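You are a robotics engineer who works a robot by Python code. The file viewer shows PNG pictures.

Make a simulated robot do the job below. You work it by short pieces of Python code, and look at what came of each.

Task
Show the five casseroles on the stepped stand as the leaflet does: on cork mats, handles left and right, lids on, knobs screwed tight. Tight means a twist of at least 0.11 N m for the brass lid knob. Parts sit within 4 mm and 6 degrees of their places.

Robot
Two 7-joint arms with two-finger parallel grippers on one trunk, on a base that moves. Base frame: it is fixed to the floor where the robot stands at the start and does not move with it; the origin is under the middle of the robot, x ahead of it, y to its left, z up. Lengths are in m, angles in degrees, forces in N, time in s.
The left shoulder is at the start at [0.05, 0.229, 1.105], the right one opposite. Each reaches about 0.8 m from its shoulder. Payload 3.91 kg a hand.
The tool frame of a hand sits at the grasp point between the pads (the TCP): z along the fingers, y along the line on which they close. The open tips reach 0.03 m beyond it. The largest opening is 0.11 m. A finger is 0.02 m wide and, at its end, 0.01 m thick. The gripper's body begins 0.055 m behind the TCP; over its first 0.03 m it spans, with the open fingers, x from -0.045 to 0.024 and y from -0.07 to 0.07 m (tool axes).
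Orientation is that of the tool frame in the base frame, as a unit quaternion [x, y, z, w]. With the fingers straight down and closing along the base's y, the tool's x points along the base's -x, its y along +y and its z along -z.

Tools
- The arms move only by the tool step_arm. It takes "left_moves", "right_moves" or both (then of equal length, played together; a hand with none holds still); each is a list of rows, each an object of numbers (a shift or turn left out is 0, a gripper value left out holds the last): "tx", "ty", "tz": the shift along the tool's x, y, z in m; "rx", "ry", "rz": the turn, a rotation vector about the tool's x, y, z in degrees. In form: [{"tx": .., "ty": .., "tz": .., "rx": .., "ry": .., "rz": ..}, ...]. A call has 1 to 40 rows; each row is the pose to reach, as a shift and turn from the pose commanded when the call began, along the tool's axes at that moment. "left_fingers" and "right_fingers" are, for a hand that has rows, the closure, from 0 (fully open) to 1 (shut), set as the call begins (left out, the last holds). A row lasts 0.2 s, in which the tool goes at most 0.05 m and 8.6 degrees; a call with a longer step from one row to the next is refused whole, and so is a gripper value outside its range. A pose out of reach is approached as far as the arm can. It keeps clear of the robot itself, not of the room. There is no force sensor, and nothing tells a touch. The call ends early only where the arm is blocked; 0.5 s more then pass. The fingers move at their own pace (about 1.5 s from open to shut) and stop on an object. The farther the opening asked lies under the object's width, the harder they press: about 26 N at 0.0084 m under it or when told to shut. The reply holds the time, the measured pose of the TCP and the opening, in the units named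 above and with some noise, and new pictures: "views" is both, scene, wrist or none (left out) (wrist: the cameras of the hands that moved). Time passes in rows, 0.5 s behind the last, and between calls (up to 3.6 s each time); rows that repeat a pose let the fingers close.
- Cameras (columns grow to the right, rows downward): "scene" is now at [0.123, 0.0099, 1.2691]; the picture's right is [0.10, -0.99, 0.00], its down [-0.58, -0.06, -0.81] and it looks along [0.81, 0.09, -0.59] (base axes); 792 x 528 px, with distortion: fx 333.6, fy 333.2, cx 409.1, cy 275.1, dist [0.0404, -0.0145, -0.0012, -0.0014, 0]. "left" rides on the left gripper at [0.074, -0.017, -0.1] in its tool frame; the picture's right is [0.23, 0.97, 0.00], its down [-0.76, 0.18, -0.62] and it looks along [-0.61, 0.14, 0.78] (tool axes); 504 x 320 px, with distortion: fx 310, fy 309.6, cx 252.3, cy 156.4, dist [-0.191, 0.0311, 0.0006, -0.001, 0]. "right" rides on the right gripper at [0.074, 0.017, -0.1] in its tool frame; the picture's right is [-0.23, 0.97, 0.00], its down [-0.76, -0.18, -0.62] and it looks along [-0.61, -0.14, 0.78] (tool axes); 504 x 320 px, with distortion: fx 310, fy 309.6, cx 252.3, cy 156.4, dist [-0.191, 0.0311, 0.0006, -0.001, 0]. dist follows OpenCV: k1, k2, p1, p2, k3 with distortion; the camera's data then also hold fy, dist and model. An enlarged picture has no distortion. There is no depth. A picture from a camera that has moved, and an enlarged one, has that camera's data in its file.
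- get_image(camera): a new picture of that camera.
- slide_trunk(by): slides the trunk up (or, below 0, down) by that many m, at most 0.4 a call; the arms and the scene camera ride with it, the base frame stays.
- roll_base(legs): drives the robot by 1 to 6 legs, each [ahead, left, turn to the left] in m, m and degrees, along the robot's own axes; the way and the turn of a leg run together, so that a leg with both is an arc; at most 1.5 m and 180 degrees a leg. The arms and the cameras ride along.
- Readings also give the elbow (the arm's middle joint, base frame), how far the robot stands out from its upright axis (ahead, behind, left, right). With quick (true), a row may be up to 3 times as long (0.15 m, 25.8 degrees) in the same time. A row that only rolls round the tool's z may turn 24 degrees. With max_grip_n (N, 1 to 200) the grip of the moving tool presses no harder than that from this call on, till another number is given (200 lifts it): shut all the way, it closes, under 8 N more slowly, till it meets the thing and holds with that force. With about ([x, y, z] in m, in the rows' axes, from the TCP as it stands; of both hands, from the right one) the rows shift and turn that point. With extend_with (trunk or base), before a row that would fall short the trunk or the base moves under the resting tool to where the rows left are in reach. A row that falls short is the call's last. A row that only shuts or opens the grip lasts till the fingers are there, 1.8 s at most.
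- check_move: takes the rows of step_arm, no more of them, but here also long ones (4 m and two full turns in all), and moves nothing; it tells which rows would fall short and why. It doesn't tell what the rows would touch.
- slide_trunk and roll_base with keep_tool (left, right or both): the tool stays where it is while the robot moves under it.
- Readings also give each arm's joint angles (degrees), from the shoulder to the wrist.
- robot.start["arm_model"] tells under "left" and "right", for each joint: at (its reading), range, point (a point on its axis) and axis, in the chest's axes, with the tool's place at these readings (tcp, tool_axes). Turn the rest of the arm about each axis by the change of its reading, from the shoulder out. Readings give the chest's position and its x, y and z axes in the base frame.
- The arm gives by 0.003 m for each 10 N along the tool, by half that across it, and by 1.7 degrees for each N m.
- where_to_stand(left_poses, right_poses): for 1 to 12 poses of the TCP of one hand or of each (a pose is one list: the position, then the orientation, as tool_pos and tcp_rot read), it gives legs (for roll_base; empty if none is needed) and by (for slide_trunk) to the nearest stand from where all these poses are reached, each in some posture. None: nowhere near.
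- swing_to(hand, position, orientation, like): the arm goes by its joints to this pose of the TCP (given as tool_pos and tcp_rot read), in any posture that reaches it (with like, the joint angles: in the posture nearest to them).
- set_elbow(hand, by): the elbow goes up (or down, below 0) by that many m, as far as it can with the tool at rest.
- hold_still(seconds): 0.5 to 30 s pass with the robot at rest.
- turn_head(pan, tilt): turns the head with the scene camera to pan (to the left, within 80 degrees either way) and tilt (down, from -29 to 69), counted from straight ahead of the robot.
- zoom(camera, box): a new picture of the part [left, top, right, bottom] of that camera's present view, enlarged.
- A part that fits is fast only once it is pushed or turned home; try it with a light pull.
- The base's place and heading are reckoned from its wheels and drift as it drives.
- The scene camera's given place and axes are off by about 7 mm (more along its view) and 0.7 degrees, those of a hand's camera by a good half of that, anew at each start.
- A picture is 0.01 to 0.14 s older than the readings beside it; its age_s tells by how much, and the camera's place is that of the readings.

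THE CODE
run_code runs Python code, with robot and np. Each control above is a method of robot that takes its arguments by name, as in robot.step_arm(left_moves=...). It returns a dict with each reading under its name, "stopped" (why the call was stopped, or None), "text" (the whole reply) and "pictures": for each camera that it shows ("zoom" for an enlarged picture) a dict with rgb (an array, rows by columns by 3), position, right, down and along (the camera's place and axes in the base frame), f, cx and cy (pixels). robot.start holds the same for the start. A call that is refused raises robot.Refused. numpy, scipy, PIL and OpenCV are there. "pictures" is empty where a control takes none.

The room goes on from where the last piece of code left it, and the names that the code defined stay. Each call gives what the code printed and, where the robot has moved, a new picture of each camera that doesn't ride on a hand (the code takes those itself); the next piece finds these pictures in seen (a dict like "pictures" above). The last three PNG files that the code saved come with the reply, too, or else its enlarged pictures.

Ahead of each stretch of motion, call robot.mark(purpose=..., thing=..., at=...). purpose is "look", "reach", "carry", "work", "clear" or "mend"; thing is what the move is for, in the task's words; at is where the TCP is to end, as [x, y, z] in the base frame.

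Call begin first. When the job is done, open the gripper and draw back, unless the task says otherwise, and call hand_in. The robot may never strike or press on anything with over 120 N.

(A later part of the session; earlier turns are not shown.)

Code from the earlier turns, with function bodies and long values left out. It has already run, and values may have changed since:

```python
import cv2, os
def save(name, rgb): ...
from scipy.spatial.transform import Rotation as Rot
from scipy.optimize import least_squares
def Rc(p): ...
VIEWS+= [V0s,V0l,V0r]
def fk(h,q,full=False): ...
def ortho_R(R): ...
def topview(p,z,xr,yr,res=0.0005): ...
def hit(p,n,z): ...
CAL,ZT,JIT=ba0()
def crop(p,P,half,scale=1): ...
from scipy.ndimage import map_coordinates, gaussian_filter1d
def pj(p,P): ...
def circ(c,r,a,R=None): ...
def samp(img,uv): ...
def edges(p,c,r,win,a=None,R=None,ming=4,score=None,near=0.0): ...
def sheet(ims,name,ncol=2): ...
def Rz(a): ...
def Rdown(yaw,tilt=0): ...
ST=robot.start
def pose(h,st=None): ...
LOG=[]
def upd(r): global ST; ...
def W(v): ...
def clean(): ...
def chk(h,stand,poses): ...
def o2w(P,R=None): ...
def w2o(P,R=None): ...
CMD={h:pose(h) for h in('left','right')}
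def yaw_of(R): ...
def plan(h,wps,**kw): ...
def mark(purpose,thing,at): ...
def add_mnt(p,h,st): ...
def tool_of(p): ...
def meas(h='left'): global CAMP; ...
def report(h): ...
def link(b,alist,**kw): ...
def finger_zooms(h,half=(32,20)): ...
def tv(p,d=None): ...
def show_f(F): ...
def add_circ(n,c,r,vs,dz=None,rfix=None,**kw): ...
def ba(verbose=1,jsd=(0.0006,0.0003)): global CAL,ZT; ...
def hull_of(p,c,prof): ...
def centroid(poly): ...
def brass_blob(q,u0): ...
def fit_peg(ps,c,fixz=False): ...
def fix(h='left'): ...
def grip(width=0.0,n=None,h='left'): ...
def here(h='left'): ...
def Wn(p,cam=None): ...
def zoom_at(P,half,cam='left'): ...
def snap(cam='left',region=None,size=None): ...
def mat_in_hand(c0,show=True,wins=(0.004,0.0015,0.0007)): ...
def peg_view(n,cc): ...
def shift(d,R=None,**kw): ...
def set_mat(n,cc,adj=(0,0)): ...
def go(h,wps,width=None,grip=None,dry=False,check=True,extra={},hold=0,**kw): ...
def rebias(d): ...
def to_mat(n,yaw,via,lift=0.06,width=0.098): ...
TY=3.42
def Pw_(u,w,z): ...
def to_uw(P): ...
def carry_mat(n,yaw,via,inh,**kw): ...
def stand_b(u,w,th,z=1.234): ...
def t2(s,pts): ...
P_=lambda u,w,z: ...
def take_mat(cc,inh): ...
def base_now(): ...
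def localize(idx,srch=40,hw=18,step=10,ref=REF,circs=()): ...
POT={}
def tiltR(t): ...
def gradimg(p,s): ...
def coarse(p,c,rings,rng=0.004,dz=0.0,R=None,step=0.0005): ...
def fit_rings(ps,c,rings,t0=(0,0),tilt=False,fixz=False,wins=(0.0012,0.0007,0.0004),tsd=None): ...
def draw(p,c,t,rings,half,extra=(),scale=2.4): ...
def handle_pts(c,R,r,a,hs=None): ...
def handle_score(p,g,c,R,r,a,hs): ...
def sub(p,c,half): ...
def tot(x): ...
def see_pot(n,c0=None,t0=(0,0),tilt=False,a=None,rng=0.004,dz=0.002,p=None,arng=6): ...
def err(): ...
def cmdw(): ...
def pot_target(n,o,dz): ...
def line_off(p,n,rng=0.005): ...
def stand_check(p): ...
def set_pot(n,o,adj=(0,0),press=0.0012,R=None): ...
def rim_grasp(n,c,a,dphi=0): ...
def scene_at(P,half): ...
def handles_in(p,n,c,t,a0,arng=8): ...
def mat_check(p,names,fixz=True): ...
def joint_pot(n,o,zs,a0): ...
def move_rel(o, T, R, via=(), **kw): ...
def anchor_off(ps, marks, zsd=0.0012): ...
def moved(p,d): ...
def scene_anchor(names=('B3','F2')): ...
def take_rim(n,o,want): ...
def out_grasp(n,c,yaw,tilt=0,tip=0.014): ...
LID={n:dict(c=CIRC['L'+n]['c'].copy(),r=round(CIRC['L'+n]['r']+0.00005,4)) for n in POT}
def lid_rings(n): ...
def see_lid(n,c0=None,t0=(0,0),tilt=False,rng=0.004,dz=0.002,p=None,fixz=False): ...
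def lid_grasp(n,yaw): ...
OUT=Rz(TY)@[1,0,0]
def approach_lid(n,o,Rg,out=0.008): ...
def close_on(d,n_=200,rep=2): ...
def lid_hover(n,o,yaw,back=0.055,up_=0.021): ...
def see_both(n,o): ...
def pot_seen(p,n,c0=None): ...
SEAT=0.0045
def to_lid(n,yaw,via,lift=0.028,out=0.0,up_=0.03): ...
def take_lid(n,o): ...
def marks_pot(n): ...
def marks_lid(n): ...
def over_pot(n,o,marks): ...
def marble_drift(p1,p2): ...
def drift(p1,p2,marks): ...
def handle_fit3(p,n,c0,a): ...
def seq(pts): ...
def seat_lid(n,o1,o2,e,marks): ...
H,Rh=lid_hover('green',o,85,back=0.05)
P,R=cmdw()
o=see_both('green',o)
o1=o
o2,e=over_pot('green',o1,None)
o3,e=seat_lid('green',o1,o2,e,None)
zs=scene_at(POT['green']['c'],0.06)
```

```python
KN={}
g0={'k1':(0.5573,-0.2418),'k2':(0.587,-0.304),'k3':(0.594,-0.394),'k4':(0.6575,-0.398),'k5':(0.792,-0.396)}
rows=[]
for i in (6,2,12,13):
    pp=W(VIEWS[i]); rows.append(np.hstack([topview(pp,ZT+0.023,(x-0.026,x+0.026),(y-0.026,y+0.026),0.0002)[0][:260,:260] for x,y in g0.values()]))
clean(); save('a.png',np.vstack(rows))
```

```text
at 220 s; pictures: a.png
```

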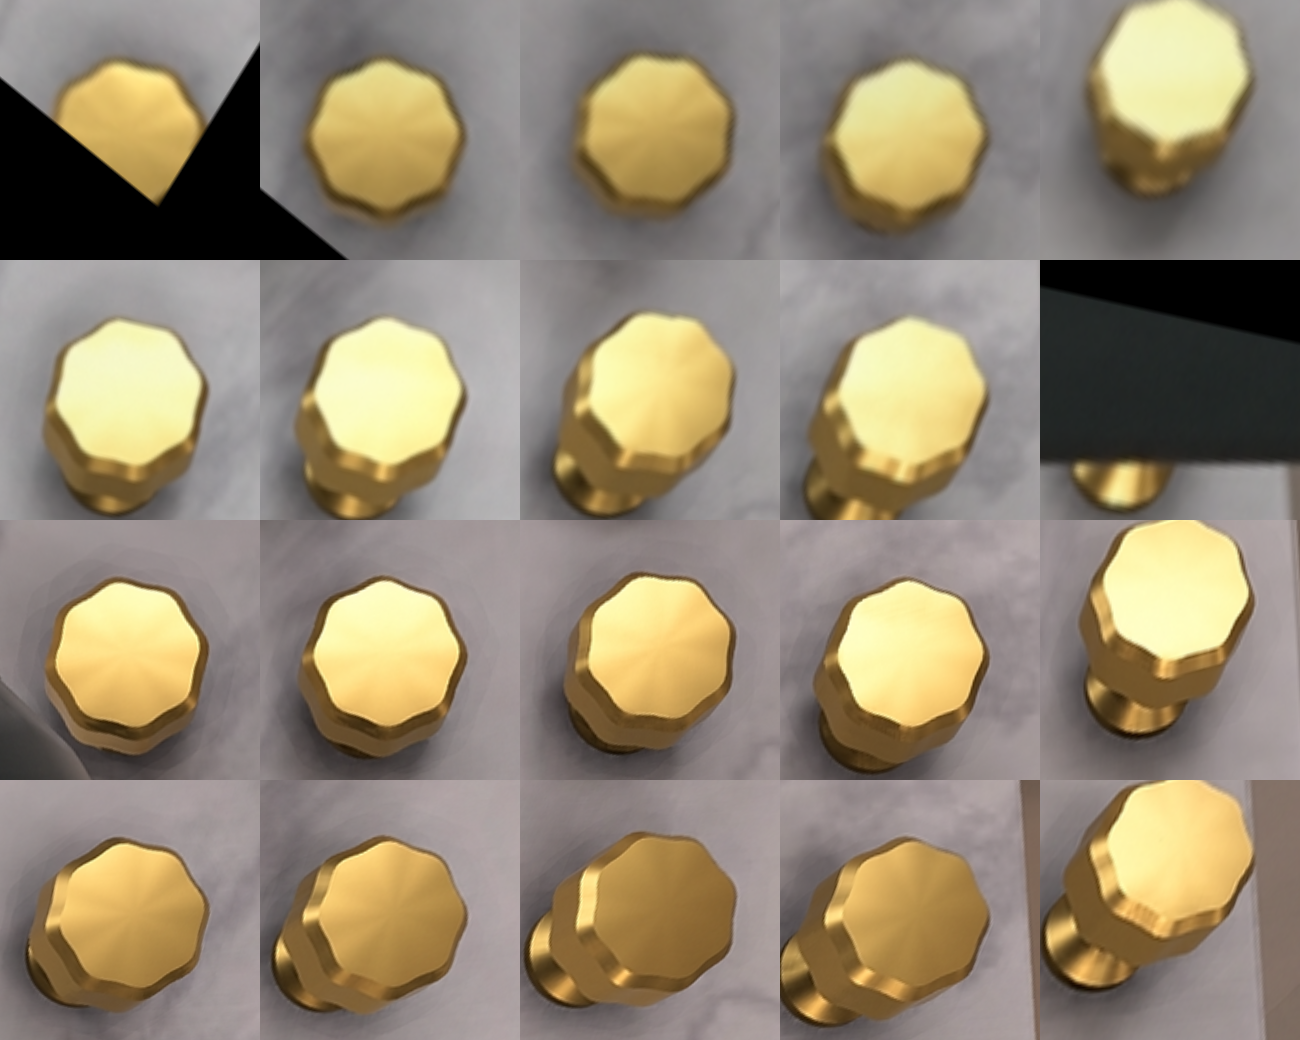

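```python
KS=np.array([0.0143,0.0005])
def kout(c,phi,a,R=None,ks=None,dr=0.0):
    r0,am=KS if ks is None else ks; r=r0+dr+am*np.cos(8*(a-phi)); P=np.c_[r*np.cos(a),r*np.sin(a),0*a]
    return c+(P if R is None else P@R.T)
def kedges(p,c,phi,R,win,ks=None):
    a=np.linspace(0,2*np.pi,128,endpoint=False); s=np.arange(-win-0.0003,win+0.00031,0.00004)
    Q=np.stack([kout(c,phi,a,R,ks,d) for d in s],1); u=pj(p,Q.reshape(-1,3)).reshape(len(a),-1,2)
    prof=samp(p['rgb'],u); g=np.linalg.norm(gaussian_filter1d(prof,3,axis=1,order=1),axis=2); g[:,:7]=0; g[:,-7:]=0
    k=g.argmax(1); i=np.arange(len(a)); ok=(k>7)&(k<len(s)-8)&(g[i,k]>0.4)
    col=prof[i,np.maximum(k-8,0)]; ok&=(col[:,0]>col[:,2]+15)
    return u[i,k][ok]
def kres(p,e,c,phi,R,ks=None):
    d=np.c_[(e[:,0]-p['cx'])/p['f'],(e[:,1]-p['cy'])/p['f'],np.ones(len(e))]@Rc(p).T@R; o=(p['position']-c)@R
    X=o+d*(-o[2]/d[:,2:3]); r0,am=KS if ks is None else ks
    return np.linalg.norm(X[:,:2],axis=1)-r0-am*np.cos(8*(np.arctan2(X[:,1],X[:,0])-phi))
def kcoarse(p,c,rng=0.003,dz=0.0,R=None,phis=None):
    q=crop(p,c,0.03,1.5); g=gradimg(q,1.2); a=np.linspace(0,2*np.pi,64,endpoint=False); xs=np.arange(-rng,rng+1e-9,0.00025); best=(-1,)
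    for phi in (np.radians(np.arange(0,45,5)) if phis is None else phis):
        base=kout(np.zeros(3),phi,a,R)
        for z_ in (np.arange(-dz,dz+1e-9,0.001) if dz else [0]):
            O=np.array([[x,y,z_] for x in xs for y in xs])+c
            s=np.sqrt(samp(g,pj(q,(O[:,None]+base[None]).reshape(-1,3)).reshape(len(O),-1,2))).mean(1); k=s.argmax()
            if s[k]>best[0]: best=(s[k],O[k],phi)
    return best[1],best[2]
def fit_knob(ps,c,phi,t0=(0,0),tilt=False,fixz=False,shape=False,wins=(0.0006,0.0004,0.0003)):
    x=np.r_[c,phi,t0,KS].astype(float); free=np.array([1,1,not fixz,1,tilt,tilt,shape,shape],bool)
    for win in wins:
        E=[kedges(p,x[:3],x[3],tiltR(x[4:6]),win,x[6:]) for p in ps]
        def f(y):
            xx=x.copy(); xx[free]=y; return np.concatenate([kres(p,e,xx[:3],xx[3],tiltR(xx[4:6]),xx[6:]) for p,e in zip(ps,E)])
        s=least_squares(f,x[free],loss='cauchy',f_scale=0.0001,x_scale=np.array([.001,.001,.001,.1,.1,.1,.001,.001])[free]); x[free]=s.x
    return x[:3],x[3],x[4:6],x[6:],(len(s.fun),int((np.abs(s.fun)<0.00015).sum()))
g0['k5']=(0.803,-0.3965); sh=[]
for n,(x,y) in g0.items():
    ps=[W(VIEWS[i]) for i in ((0,3,4,12,13) if n!='k5' else (0,4,12,13))]
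    c,phi=kcoarse(W(VIEWS[12]),np.array([x,y,ZT+0.023]))
    c,phi,t,ks,k=fit_knob(ps,c,phi,shape=True); KN[n]=dict(c=c,phi=phi); sh.append(ks); print(n,c,round(c[2]-ZT,4),np.degrees(phi)%45,ks*1000,k,to_uw(c))
KS=np.median(sh,0)
def kdraw(p,c,phi,t=(0,0),scale=1.5,half=0.026,H=0.023):
    q=crop(p,c-[0,0,0.008],half,scale); im=q['rgb'].copy(); R=tiltR(t); a=np.linspace(0,6.283,96)
    for L in (kout(c,phi,a,R),kout(c+R@[0,0,-0.0015],phi,a,R,dr=0.0016),kout(c+R@[0,0,-0.010],phi,a,R,dr=0.0016),circ(c+R@[0,0,-H],0.011,a,R)):
        for u in pj(q,L): cv2.circle(im,tuple(np.round(u*16).astype(int).tolist()),10,(0,0,255),-1,cv2.LINE_AA,4)
    return im
clean(); sheet([kdraw(W(VIEWS[i]),KN[n]['c'],KN[n]['phi'],H=KN[n]['c'][2]-ZT) for i,n in ((0,'k1'),(0,'k5'),(12,'k5'),(13,'k3'),(3,'k2'),(12,'k1'))],'a.png',3)
```

```text
k1 [ 0.5556 -0.2411  0.8241] 0.025 9.585354611428833 [14.0475  0.4613] (635, 602) [ 0.0421 -0.2441  0.8241]
k2 [ 0.5855 -0.3029  0.8241] 0.025 1.9574019799115367 [14.0184  0.4642] (622, 585) [ 0.0682 -0.3075  0.8241]
k3 [ 0.5937 -0.3951  0.8241] 0.0251 16.59301074601457 [14.0153  0.454 ] (573, 487) [ 0.0709 -0.4     0.8241]
k4 [ 0.6557 -0.3974  0.824 ] 0.025 1.5227941983235485 [14.0188  0.4587] (599, 504) [ 0.1328 -0.406   0.824 ]
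k5 [ 0.803  -0.3965  0.8239] 0.0249 38.81782523455235 [14.0498  0.4606] (488, 393) [ 0.2799 -0.4139  0.8239]
at 220 s; pictures: a.png
```

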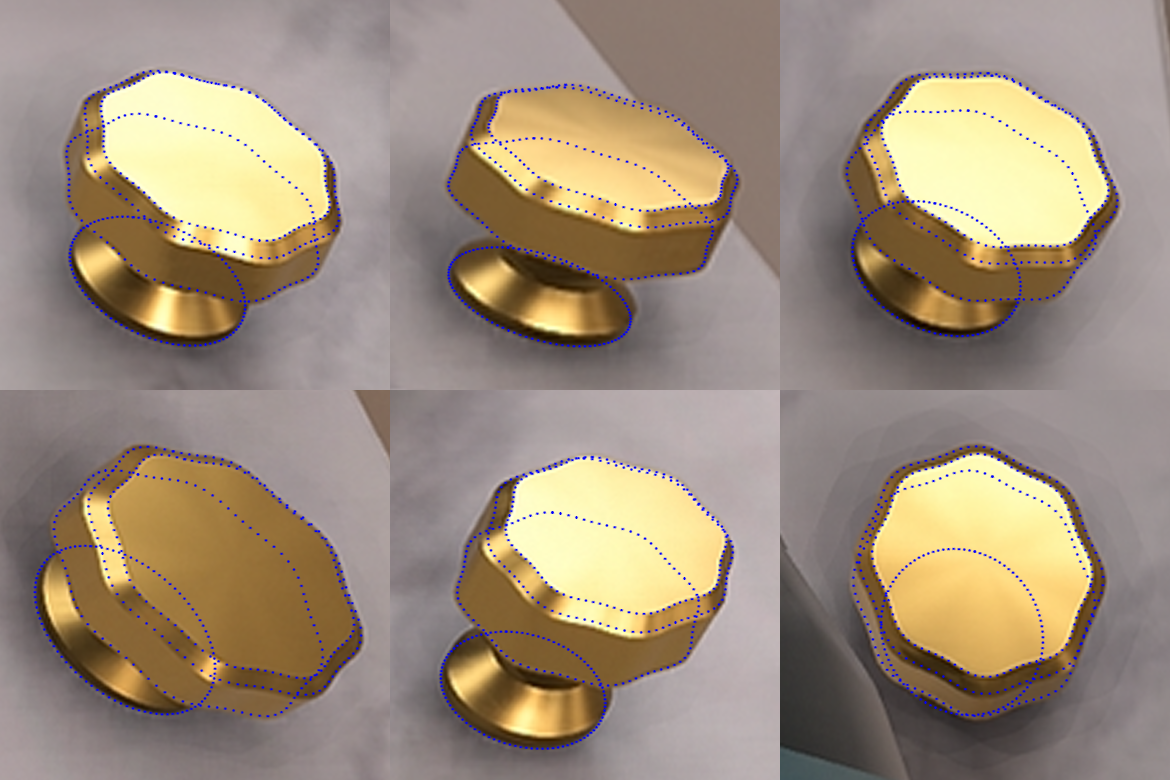

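```python
KWANT=np.array([0,0.0005,0.014]); KH=0.025
def knob_grasp(n,near):
    y=np.degrees(KN[n]['phi'])+22.5; y+=45*round((near-y)/45); R=Rdown(y); return KN[n]['c']-R@KWANT,R,y
def stud_top(n): return LID[n]['c']+[0,0,0.0185]
P,R=cmdw(); print(ST['text'].split('allow')[1][:50])
for near in (122,167):
    Tg,Rg,yk=knob_grasp('k1',near); S=stud_top('green')+[0,0,0.039]
    for y0 in (270,280,290):
        print(yk,y0,seq([(P+[0,0,0.025],85),(Pw_(0.2,-0.2,0.94),(85+yk)/2),(Tg+[0,0,0.035],yk),(Tg,yk),(Tg+[0,0,0.03],yk),(Pw_(0.22,-0.2,0.95),(yk+y0)/2),(S+[0,0,0.015],y0),(S,y0),(S,y0-110),(S,y0-220),(S,y0-325)])[:170])
```

```text
a turn about the tool's z of: [130.0, -210.0]
tru
122.08535461142884 270 left hand would fall short: row 11 (row 11: joint 7 at its end (1 is at the shoulder); short by 0.0 m and 5.0 degrees; another posture of the arm reaches the last pose; w
122.08535461142884 280 every row is in reach
122.08535461142884 290 every row is in reach
167.08535461142884 270 left hand would fall short: row 11 (row 11: joint 7 at its end (1 is at the shoulder); short by 0.0 m and 5.0 degrees; another posture of the arm reaches the last pose; w
167.08535461142884 280 every row is in reach
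167.08535461142884 290 every row is in reach
at 220 s; pictures: scene
```

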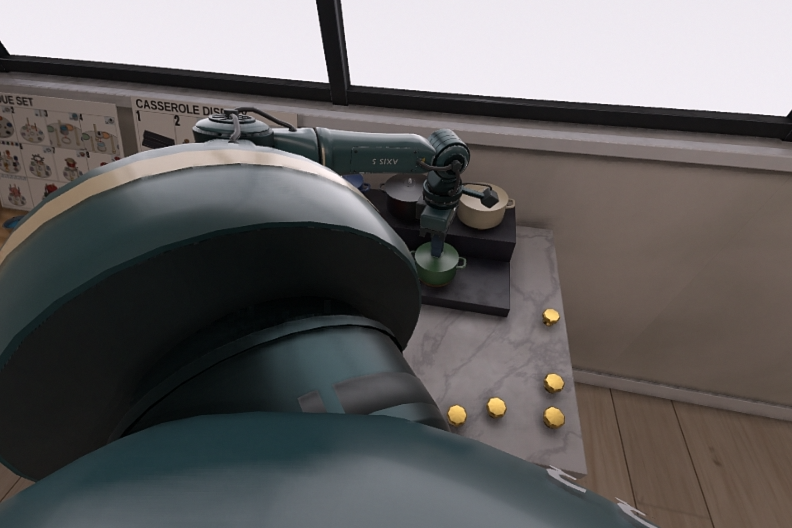

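```python
def see_knob(c0,phi0=None,t0=(0,0),tilt=False,p=None,rng=0.003,dz=0.002,quiet=False):
    P,R=here(); p=p or snap()
    c,phi=kcoarse(p,np.asarray(c0),rng,dz,tiltR(t0),None if phi0 is None else phi0+np.radians([-6,-3,0,3,6]))
    c,phi,t,_,k=fit_knob([p],c,phi,t0,tilt); rel=(np.degrees(phi)+22.5-yaw_of(R)+22.5)%45-22.5
    if not quiet: print('knob',c,'tilt',np.degrees(t).round(2),'flat-pad %.1f'%rel,k,'in tool mm',(R.T@(c-P)*1000).round(2))
    clean(); save('a.png',p['rgb'][::2,::2]); save('b.png',kdraw(p,c,phi,t,2,H=KH))
    return dict(p=p,c=c,phi=phi,t=t,inh=R.T@(c-P),k=k,P=P,R=R,rel=rel)
def to_knob(n,near,via,lift=0.025,out=0.008):
    Tg,Rg,yk=knob_grasp(n,near); P,R=cmdw(); mark('reach','brass lid knob',Tg)
    go('left',[(P+[0,0,lift],R,0.014)]+via+[(Tg+OUT*out+[0,0,0.042],Rg,0.018),(Tg+[0,0,0.02],Rg)],width=0.048,hold=2)
    return see_knob(KN[n]['c'],KN[n]['phi'])
o=to_knob('k1',167,[(Pw_(0.2,-0.2,0.94),Rdown(126),0.08)])
```

```text
t 224.2 world [ 0.5546 -0.241   0.8589] yaw 167.06 meas-cmd mm [-1.1 -0.4  0.8] deg [-0.09 -0.02 -0.03] w 0.048 
   q [9.2, 53.8, -48.8, 136.1, -139.7, 94.4, 94.1] elbow [0.6311, 0.0532, 1.0387] chest z 1.2305 
knob [ 0.555  -0.2415  0.8239] tilt [0. 0.] flat-pad -0.0 (116, 111) in tool mm [ 0.52  0.34 35.01]
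at 224 s; pictures: scene, a.png, b.png
```

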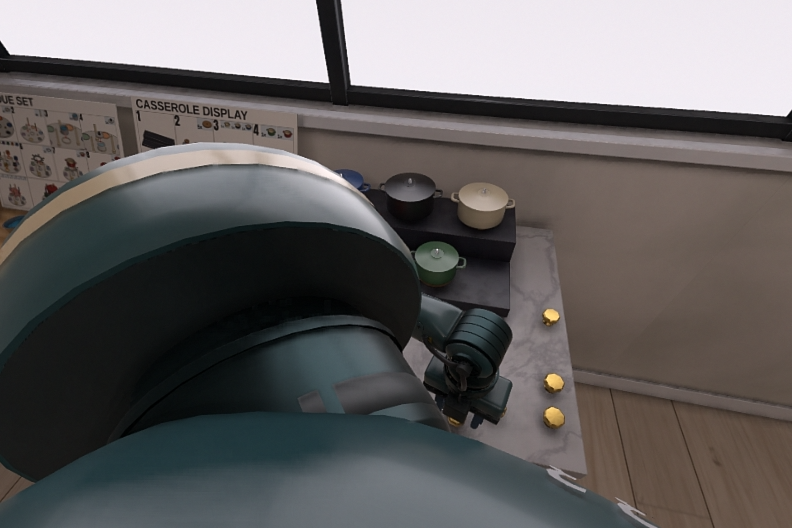

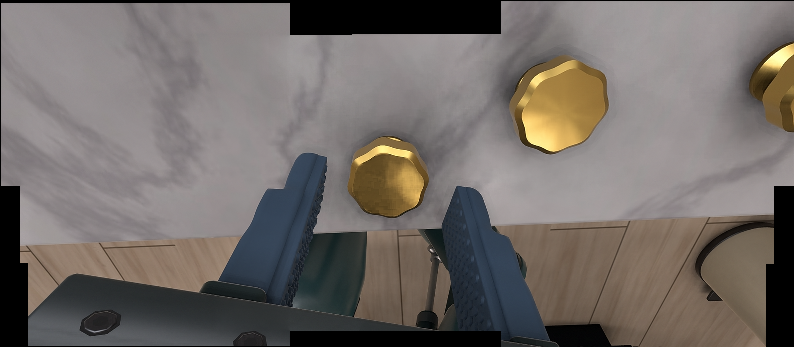

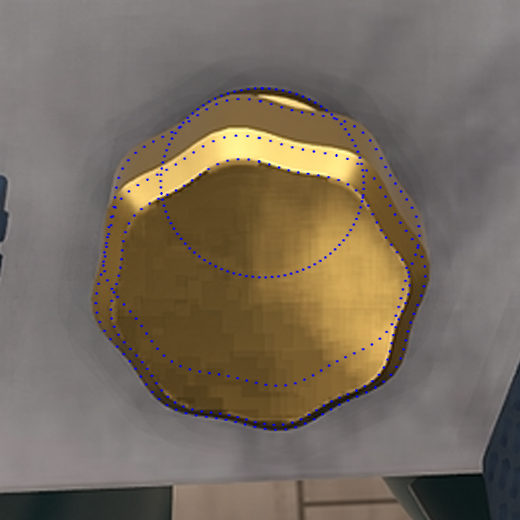

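```python
def take_knob(o):
    assert np.abs(o['inh'][:2]).max()<0.004 and o['k'][1]>70
    P,R=cmdw(); shift(o['R']@(o['inh']-KWANT),Rz(o['rel'])@R,v=0.06,acc=0.2)
    o=see_knob(o['c'],o['phi']); assert np.abs(o['inh']-KWANT).max()<0.003
    grip(0.0,200); o=see_knob(o['c'],o['phi'],tilt=True); assert 0.025<ST['left_gripper_width']<0.034
    return o
def carry_knob(n,o,y0,via,lift=0.028):
    R=Rdown(y0); T=stud_top(n)+[0,0,KH+0.004]-R@o['inh']; P,R0_=cmdw(); mark('carry','brass lid knob',T-[0,0,0.014])
    go('left',[(P+[0,0,lift],R0_,0.018)]+via+[(T+[0,0,0.018],R,0.016),(T,R)],v=0.2,acc=0.3)
def see_pair(n,o,quiet=False,lt=False):
    P,R=here(); p=snap(); dphi=np.radians(yaw_of(R)-yaw_of(o['R']))
    k=see_knob(P+R@o['inh'],o['phi']+dphi,p=p,rng=0.0015,dz=0.002,quiet=quiet)
    rings=[(LID[n]['r'],0)]; c=coarse(p,LID[n]['c'],rings,0.004,0.003); c,t,kk=fit_rings([p],c,rings,tilt=lt)
    k['lid']=c; k['e']=k['c']-c-[0,0,0.0085+KH]
    print('lid',((c-LID[n]['c'])*1000).round(1),np.degrees(t).round(2),kk,'| knob-lid mm: xy',(k['e'][:2]*1000).round(2),'foot above boss %.2f'%(k['e'][2]*1000))
    save('c.png',draw(p,c,t,rings+[(0.014,0.0085)],LID[n]['r']+0.025,handle_pts(c-[0,0,SEAT],np.eye(3),POT[n]['r'],TY))); return k
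o=take_knob(o)
carry_knob('green',o,285,[(Pw_(0.22,-0.2,0.955),Rdown(228),0.08)])
o=see_pair('green',o)
```

```text
t 225.5 world [ 0.5543 -0.2407  0.8381] yaw 166.86 meas-cmd mm [-2.  -0.1  1.1] deg [-0.08  0.03 -0.19] w 0.048 
   q [7.8, 53.2, -50.2, 132.9, -142.2, 91.1, 92.7] elbow [0.6281, 0.0554, 1.0362] chest z 1.2305 
knob [ 0.5543 -0.2412  0.8242] tilt [0. 0.] flat-pad 0.3 (108, 92) in tool mm [ 0.09  0.39 13.9 ]
t 226.2 world [ 0.5543 -0.2408  0.838 ] yaw 166.86 meas-cmd mm [-2.  -0.1  1. ] deg [-0.09  0.04 -0.2 ] w 0.0311 
   q [7.8, 53.2, -50.2, 132.9, -142.2, 91.1, 92.7] elbow [0.6281, 0.0554, 1.0362] chest z 1.2305 
knob [ 0.554  -0.2412  0.8245] tilt [1.36 1.  ] flat-pad -0.5 (110, 90) in tool mm [-0.22  0.53 13.51]
t 230.4 world [ 0.8496 -0.1445  0.9458] yaw -75.14 meas-cmd mm [ 0.2 -0.4  0.2] deg [-0.02 -0.21 -0.14] w 0.0311 
   q [9.9, 70.9, -11.6, 97.6, -108.9, 91.3, 159.6] elbow [0.6616, 0.0954, 1.1341] chest z 1.235 
knob [ 0.8502 -0.1443  0.9325] tilt [0. 0.] flat-pad 0.1 (121, 117) in tool mm [ 0.12  0.56 13.24]
lid [-0.3 -0.3  0.7] [0. 0.] (87, 78) | knob-lid mm: xy [0.39 0.2 ] foot above boss 13.74
at 230 s; pictures: scene, a.png, b.png, c.png
```

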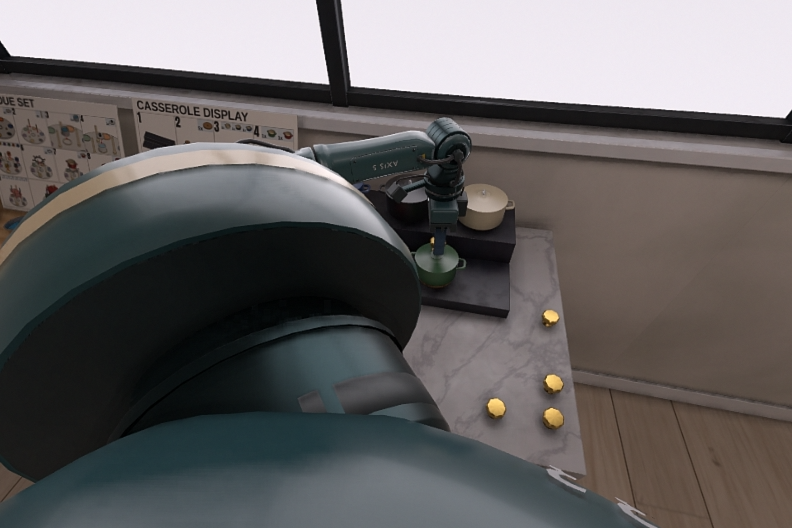

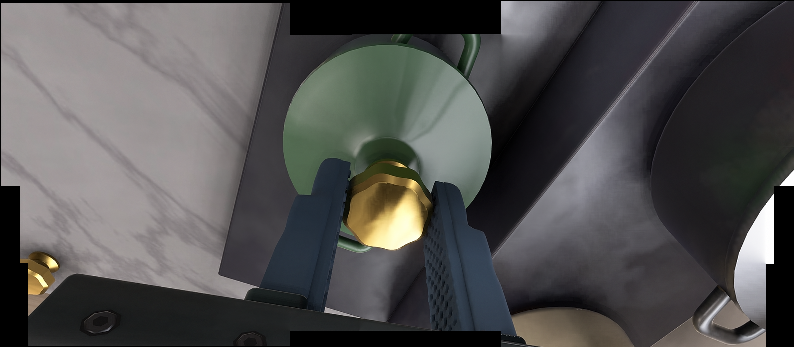

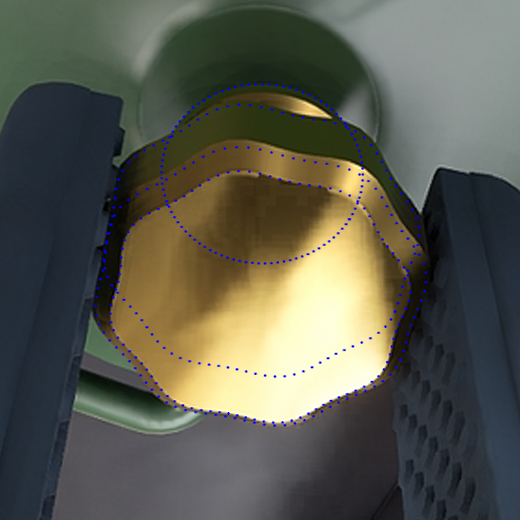

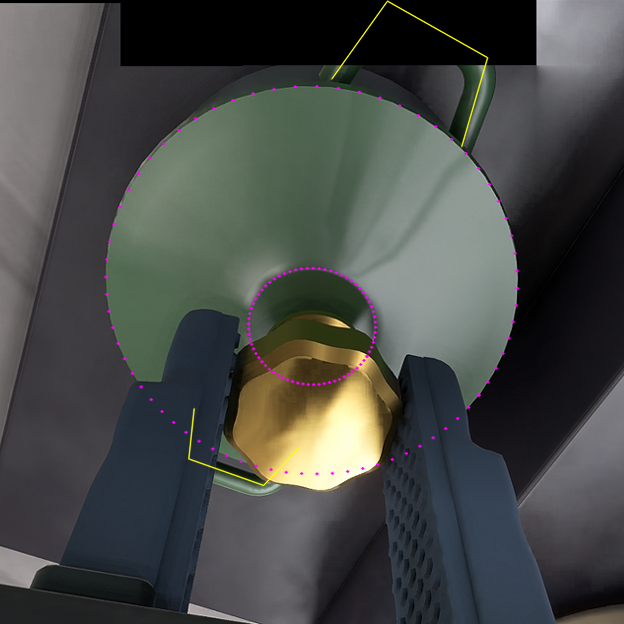

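```python
def cmd_foot(): return cmdw()[0][2]-Z0
Z0=cmdw()[0][2]-o['e'][2]
shift(np.r_[-o['e'][:2],0.0065-o['e'][2]],v=0.02,acc=0.08)
o=see_pair('green',o); print('commanded foot',cmd_foot()*1000)
```

```text
t 231.4 world [ 0.8483 -0.1448  0.9383] yaw -75.15 meas-cmd mm [-0.8 -0.5  0. ] deg [-0.1  -0.14 -0.15] w 0.0311 
   q [9.6, 70.5, -11.9, 97.4, -109.4, 90.6, 159.5] elbow [0.6605, 0.0946, 1.1315] chest z 1.235 
knob [ 0.8488 -0.1446  0.9251] tilt [0. 0.] flat-pad 0.1 (123, 119) in tool mm [ 0.12  0.56 13.24]
lid [-1.2 -0.6 -0.7] [0. 0.] (98, 83) | knob-lid mm: xy [-0.    0.19] foot above boss 7.78
commanded foot 6.500000000000505
at 231 s; pictures: scene, a.png, b.png, c.png
```

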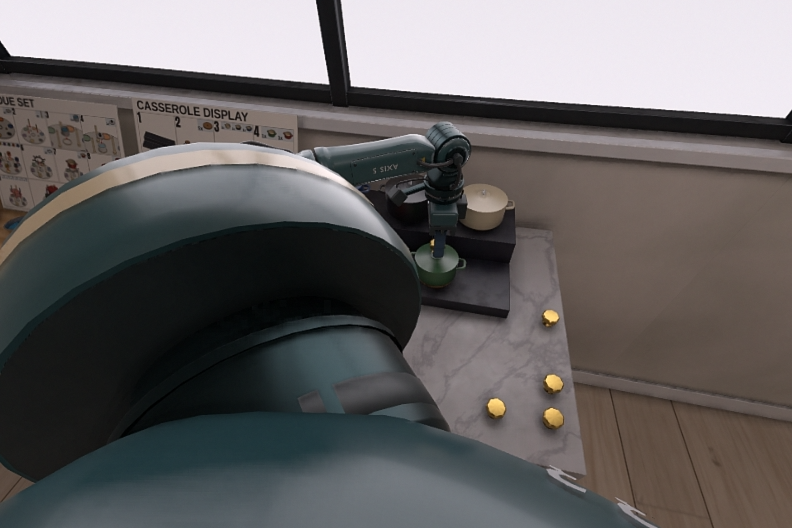

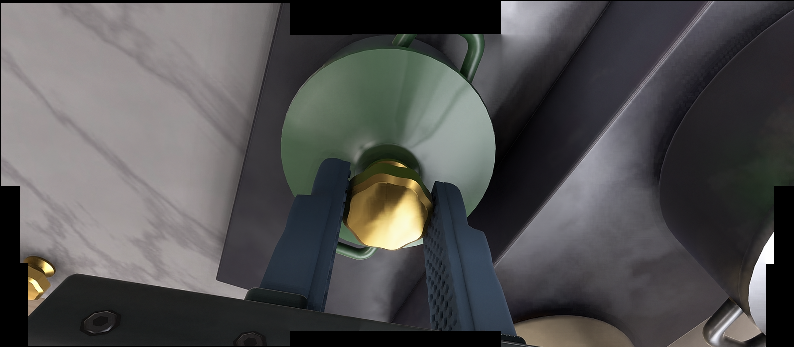

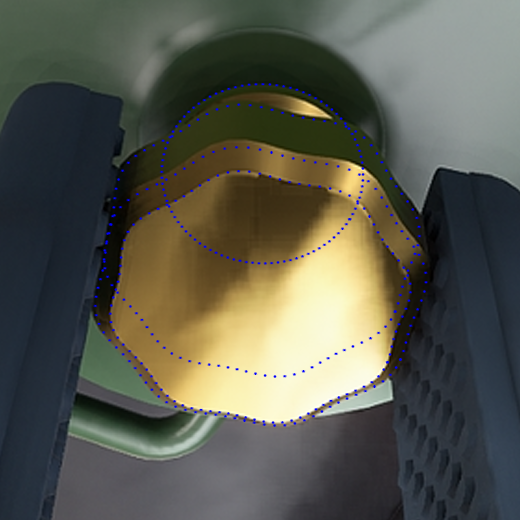

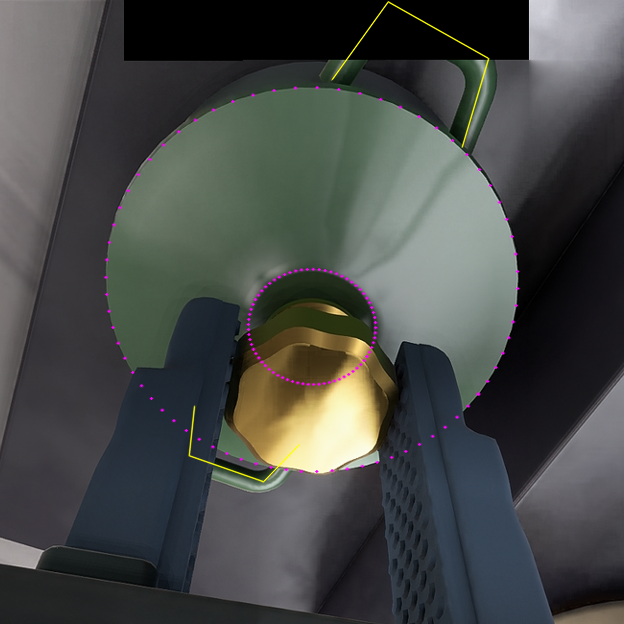

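```python
shift(np.array([0,0,-0.004]),v=0.02,acc=0.08)
o=see_pair('green',o); print('commanded foot',cmd_foot()*1000)
```

```text
t 232.1 world [ 0.8482 -0.1457  0.936 ] yaw -75.28 meas-cmd mm [-0.8 -1.3  1.7] deg [-0.06 -0.21 -0.28] w 0.0311 
   q [9.5, 70.2, -12.2, 97.1, -109.7, 90.3, 159.4] elbow [0.6622, 0.0937, 1.1306] chest z 1.235 
knob [ 0.8488 -0.1454  0.9228] tilt [0. 0.] flat-pad 0.1 (121, 118) in tool mm [ 0.14  0.56 13.22]
lid [-1.2 -1.3  0.5] [0. 0.] (97, 88) | knob-lid mm: xy [-0.06  0.08] foot above boss 4.26
commanded foot 2.500000000000946
at 232 s; pictures: scene, a.png, b.png, c.png
```

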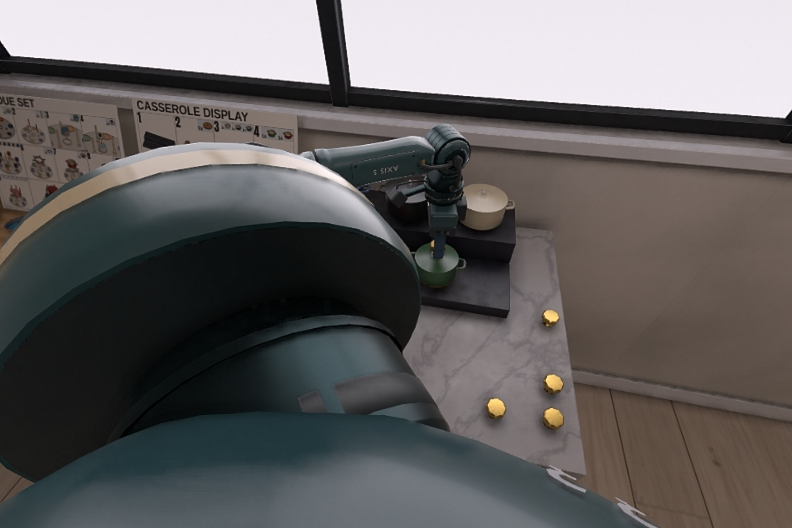

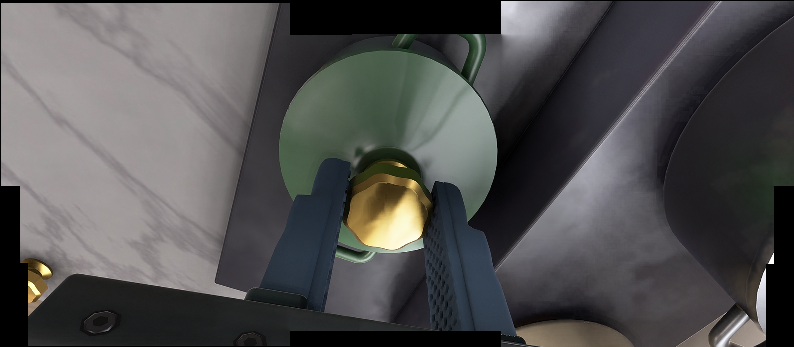

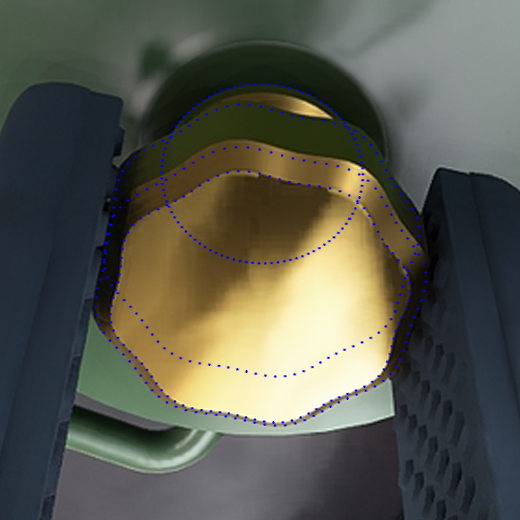

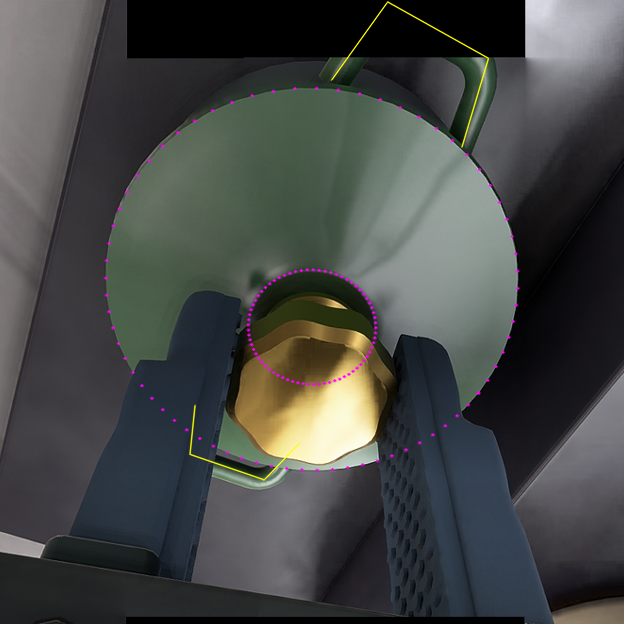

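```python
def fkdiff(st):
    P,R=fk('left',st['left_joint angles']); Rch=ortho_R(np.array(st['chest axes']).T); Pm,Rm=pose('left',st)
    return ((Pm-(Rch@P+st['chest position']))*1000).round(1),Rot.from_matrix(Rm@ortho_R(Rch@R).T).as_rotvec(degrees=True).round(2)
for l in LOG[3:9]+LOG[-4:]: print(l['t'],*fkdiff(l))
def poly_phase(p,c,r):
    a=np.linspace(0,2*np.pi,1440,endpoint=False); e=edges(p,c,r,0.0005,a=a,ming=4); X=hit(p,(e-[p['cx'],p['cy']])/p['f'],c[2])-c
    th=np.arctan2(X[:,1],X[:,0]); rr=np.linalg.norm(X[:,:2],axis=1)-r; ok=np.abs(rr)<0.0003; th,rr=th[ok],rr[ok]
    B=np.c_[np.ones_like(th),np.cos(th),np.sin(th),np.cos(2*th),np.sin(2*th)]; rr=rr-B@np.linalg.lstsq(B,rr,rcond=None)[0]
    S={N:(rr*np.exp(-1j*N*th)).mean() for N in range(20,100)}; N=max(S,key=lambda k:abs(S[k]))
    return N,round(abs(S[N])*2000,3),round(np.degrees(-np.angle(S[N])/N)%(360/N),2),len(th)
print('lid polygon',poly_phase(o['p'],o['lid'],LID['green']['r']))
def scene_pot(n,show='c.png'):
    zs=scene_at(POT[n]['c'],POT[n]['r']+0.008); rg=[(LID[n]['r'],0)]
    c=coarse(zs,LID[n]['c'],rg,0.005); c,t,k=fit_rings([zs],c,rg,fixz=True); a=handles_in(zs,n,c-[0,0,SEAT],(0,0),TY,12)
    print(n,'scene: lid off map',((c-LID[n]['c'])[:2]*1000).round(1),'handles %.1f (%.1f/%.1f)'%a,'polygon',poly_phase(zs,c,LID[n]['r']))
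    if show: save(show,np.clip((zs['rgb']/255.)**0.75*255,0,255))
    return zs,c,a[0]
zs0=scene_pot('green')
```

```text
14.3 [-0.3  1.   0.9] [0.04 0.11 0.03]
16.6 [-0.1 -2.4  0.8] [-0.08 -0.09  0.1 ]
18.2 [-1.6  1.2 -0.6] [-0.03 -0.04  0.1 ]
19.7 [0.4 0.1 1.5] [ 0.03 -0.07 -0.04]
21.0 [-0.7 -0.4  0.4] [0.   0.   0.06]
23.0 [-1.  -1.1 -0.4] [0.08 0.02 0.01]
226.2 [-1.   1.1  0.2] [-0.02 -0.06 -0.05]
230.4 [-0.4 -0.9 -1.3] [-0.14 -0.05  0.01]
231.4 [ 0.6  0.1 -1.8] [-0.04  0.04  0.08]
232.1 [ 0.8 -0.8 -0.9] [-0.2   0.    0.04]
lid polygon (48, np.float64(0.035), np.float64(0.53), 1091)
green scene: lid off map [-1.3 -0. ] handles 3.4 (9.0/6.2) polygon (48, np.float64(0.037), np.float64(0.63), 1233)
at 232 s; pictures: c.png
```

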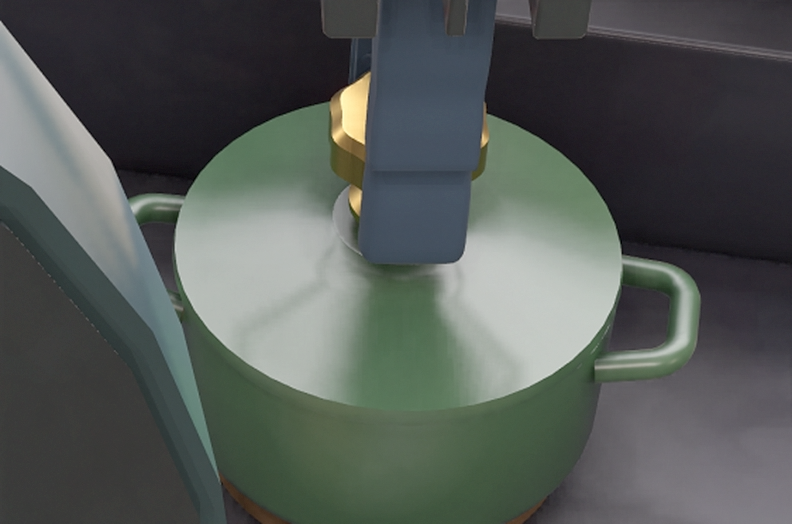

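```python
o=see_pair('green',o)
print('cmd foot',cmd_foot()*1000, 'inh',o['inh']*1000)
s=robot.get_image(camera='scene')['pictures']['scene']
save('a.png',s['rgb'])
print(ST.keys())
print(robot.start['text'] if 'text' in robot.start else '')
```

```text
knob [ 0.8488 -0.1454  0.9228] tilt [0. 0.] flat-pad 0.1 (120, 117) in tool mm [ 0.14  0.56 13.22]
lid [-1.2 -1.3  0.5] [0. 0.] (98, 89) | knob-lid mm: xy [-0.06  0.08] foot above boss 4.25
cmd foot 2.500000000000946 inh [ 0.1377  0.5596 13.2202]
dict_keys(['stopped', 'text', 't', 'left_tool_pos', 'left_tcp_rot', 'left_gripper_width', 'left_joint angles', 'left_elbow', 'right_tool_pos', 'right_tcp_rot', 'right_gripper_width', 'right_joint angles', 'right_elbow', "left joints allow a turn about the tool's z of", 'trunk travel left (down, up)', 'robot x, y, heading', 'stands out', 'chest position', 'chest axes', 'head pan, tilt'])
t: 0.0
left_tool_pos: [0.5012, 0.1303, 1.1865]
left_tcp_rot: [0.0, 1.0, 0.0, 0.0]
left_gripper_width: 0.1101
left_joint angles: [118.0, 21.4, -84.7, 65.3, -71.4, 114.3, -130.8]
left_elbow: [0.3122, 0.3244, 1.2444]
right_tool_pos: [0.3639, -0.1996, 1.1669]
right_tcp_rot: [0.0, 1.0, 0.0, -0.001]
right_gripper_width: 0.1099
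right_joint angles: [119.1, 46.6, -77.9, 104.9, -59.6, 115.2, -112.6]
right_elbow: [0.2465, -0.4408, 1.2173]
trunk travel left (down, up): [-0.325, 0.178]
robot x, y, heading: [-0.0038, 0.0026, 0.2]
stands out: [0.549, 0.295, 0.389, 0.507]
chest position: [0.0009, 0.0005, 1.106]
chest axes: [[1.0, 0.0, 0.0], [0.0, 1.0, 0.0], [0.0, 0.0, 1.0]]
head pan, tilt: [6.0, 35.8]
at 232 s; pictures: b.png, c.png, a.png
```

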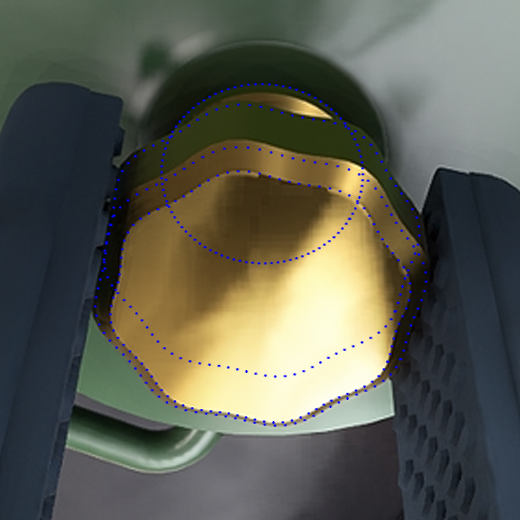

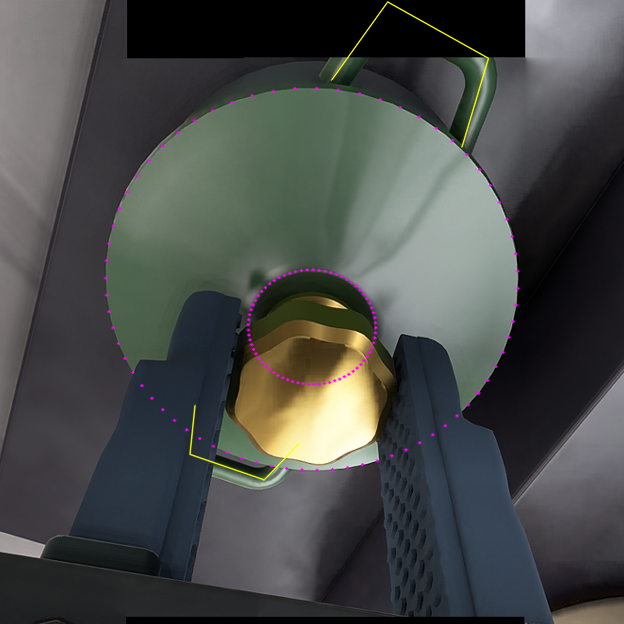

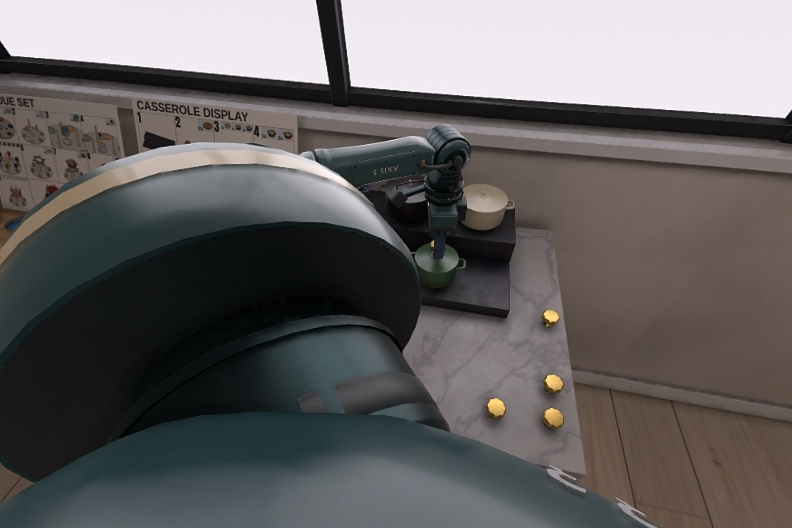

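```python
def turn(deg,down=0.0,rate=20.0,width=None,hold=0,dry=False):
    # clockwise (seen from above) roll about the tool's z, sinking along it; smooth start and end
    P,R=CMD['left']; n=max(1,int(np.ceil(abs(deg)/rate)))
    st=np.ones(n+ (1 if n>2 else 0)); 
    if n>2: st[0]=st[-1]=0.5
    s=np.cumsum(st)/st.sum()
    rows=[dict(tx=0.0)]*hold+[dict(rz=float(deg*a),tz=float(down*a)) for a in s]
    t=robot.check_move(left_moves=rows)['text']
    if dry or 'every row' not in t: print(t); return
    a=dict(left_moves=rows)
    if width is not None: a['left_fingers']=float(1-width/0.11)
    r=upd(robot.step_arm(**a)); CMD['left']=(P+R@[0,0,down],R@Rot.from_euler('z',deg,degrees=True).as_matrix())
    report('left'); print('   roll left',ST["left joints allow a turn about the tool's z of"])
    if r['stopped'] or 'short' in r['text']: print(r['text']); raise RuntimeError('stopped')
    return r
def look(n,scene=True):
    global o
    o=see_pair(n,o); print('   cmd foot %.2f'%(cmd_foot()*1000),'hand polygon',poly_phase(o['p'],o['lid'],LID[n]['r']))
    if scene: scene_pot(n,'a.png')
mark('work','brass lid knob',cmdw()[0]-[0,0,0.004])
try:
    turn(90,0.001,rate=15)
except robot.Refused as e:
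    print('refused',e); turn(90,0.001,rate=8.4)
look('green')
```

```text
t 233.9 world [ 0.8467 -0.1449  0.9355] yaw -165.15 meas-cmd mm [-2.3 -0.6  2.2] deg [-0.13 -0.16 -0.15] w 0.0311 
   q [13.8, 74.6, -20.6, 96.9, -105.6, 85.7, 70.8] elbow [0.6608, 0.0981, 1.1514] chest z 1.2333 
   roll left [240.0, -120.0]
knob [ 0.8469 -0.1455  0.9221] tilt [0. 0.] flat-pad 0.0 (128, 126) in tool mm [-0.01  0.58 13.44]
lid [-2.9 -1.3  0.1] [0. 0.] (99, 96) | knob-lid mm: xy [-0.19 -0.02] foot above boss 3.93
   cmd foot 1.50 hand polygon (48, np.float64(0.038), np.float64(0.07), 1157)
green scene: lid off map [-1.4 -0.2] handles 3.4 (9.5/6.4) polygon (48, np.float64(0.037), np.float64(0.46), 1013)
at 234 s; pictures: scene, b.png, c.png, a.png
```

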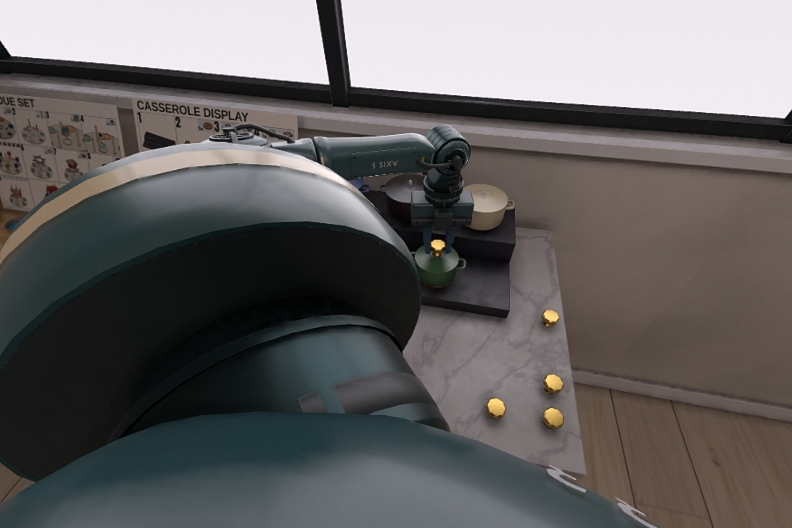

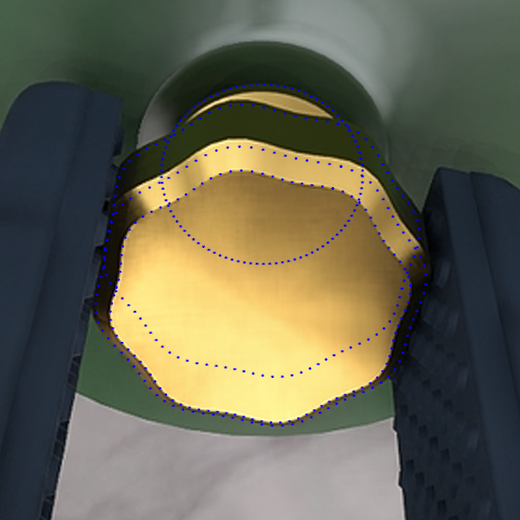

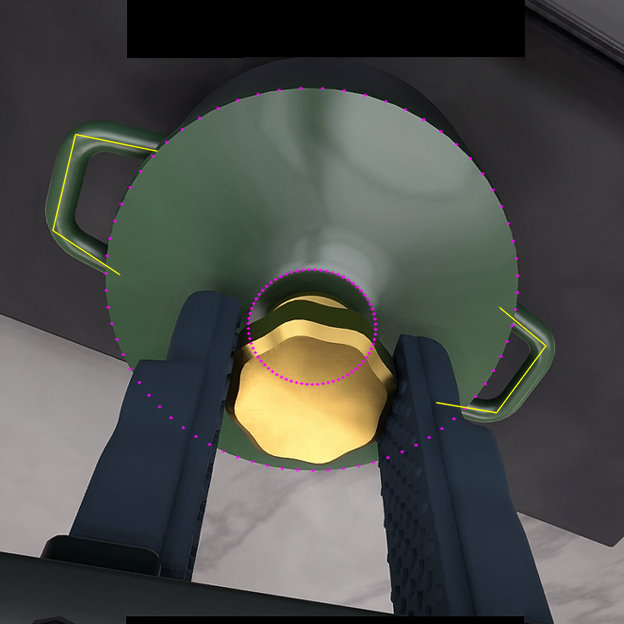

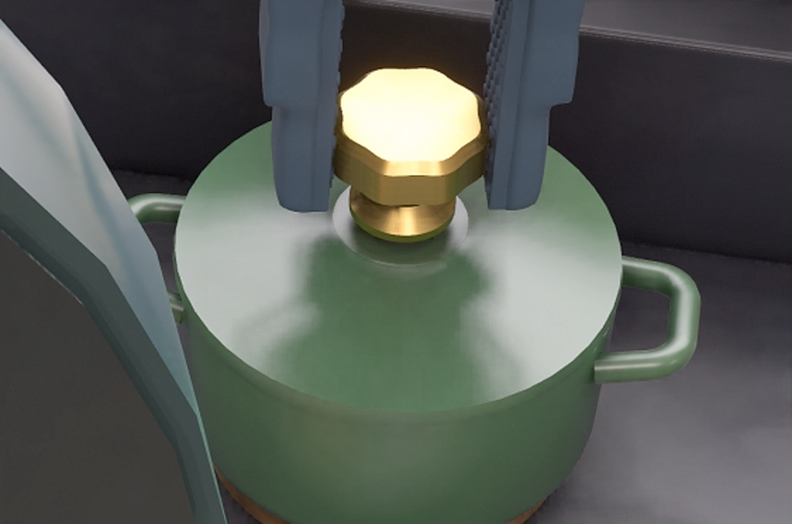

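```python
turn(101.25,0.0004,rate=20)
look('green')
```

```text
t 235.6 world [ 0.8492 -0.1448  0.936 ] yaw 93.72 meas-cmd mm [ 0.1 -0.4  3.1] deg [ 0.09 -0.02 -0.03] w 0.0311 
   q [18.5, 76.9, -27.4, 96.8, -103.4, 83.3, -29.7] elbow [0.6689, 0.0981, 1.166] chest z 1.2333 
   roll left [140.0, -220.0]
knob [ 0.8486 -0.1448  0.9227] tilt [0. 0.] flat-pad 0.2 (122, 116) in tool mm [ 0.03  0.56 13.35]
lid [-1.3 -0.6  1. ] [0. 0.] (102, 95) | knob-lid mm: xy [-0.11  0.01] foot above boss 3.58
   cmd foot 1.10 hand polygon (48, np.float64(0.031), np.float64(7.36), 1143)
green scene: lid off map [-1.5 -0.2] handles 3.4 (9.1/6.2) polygon (48, np.float64(0.038), np.float64(0.43), 1219)
at 236 s; pictures: scene, b.png, c.png, a.png
```

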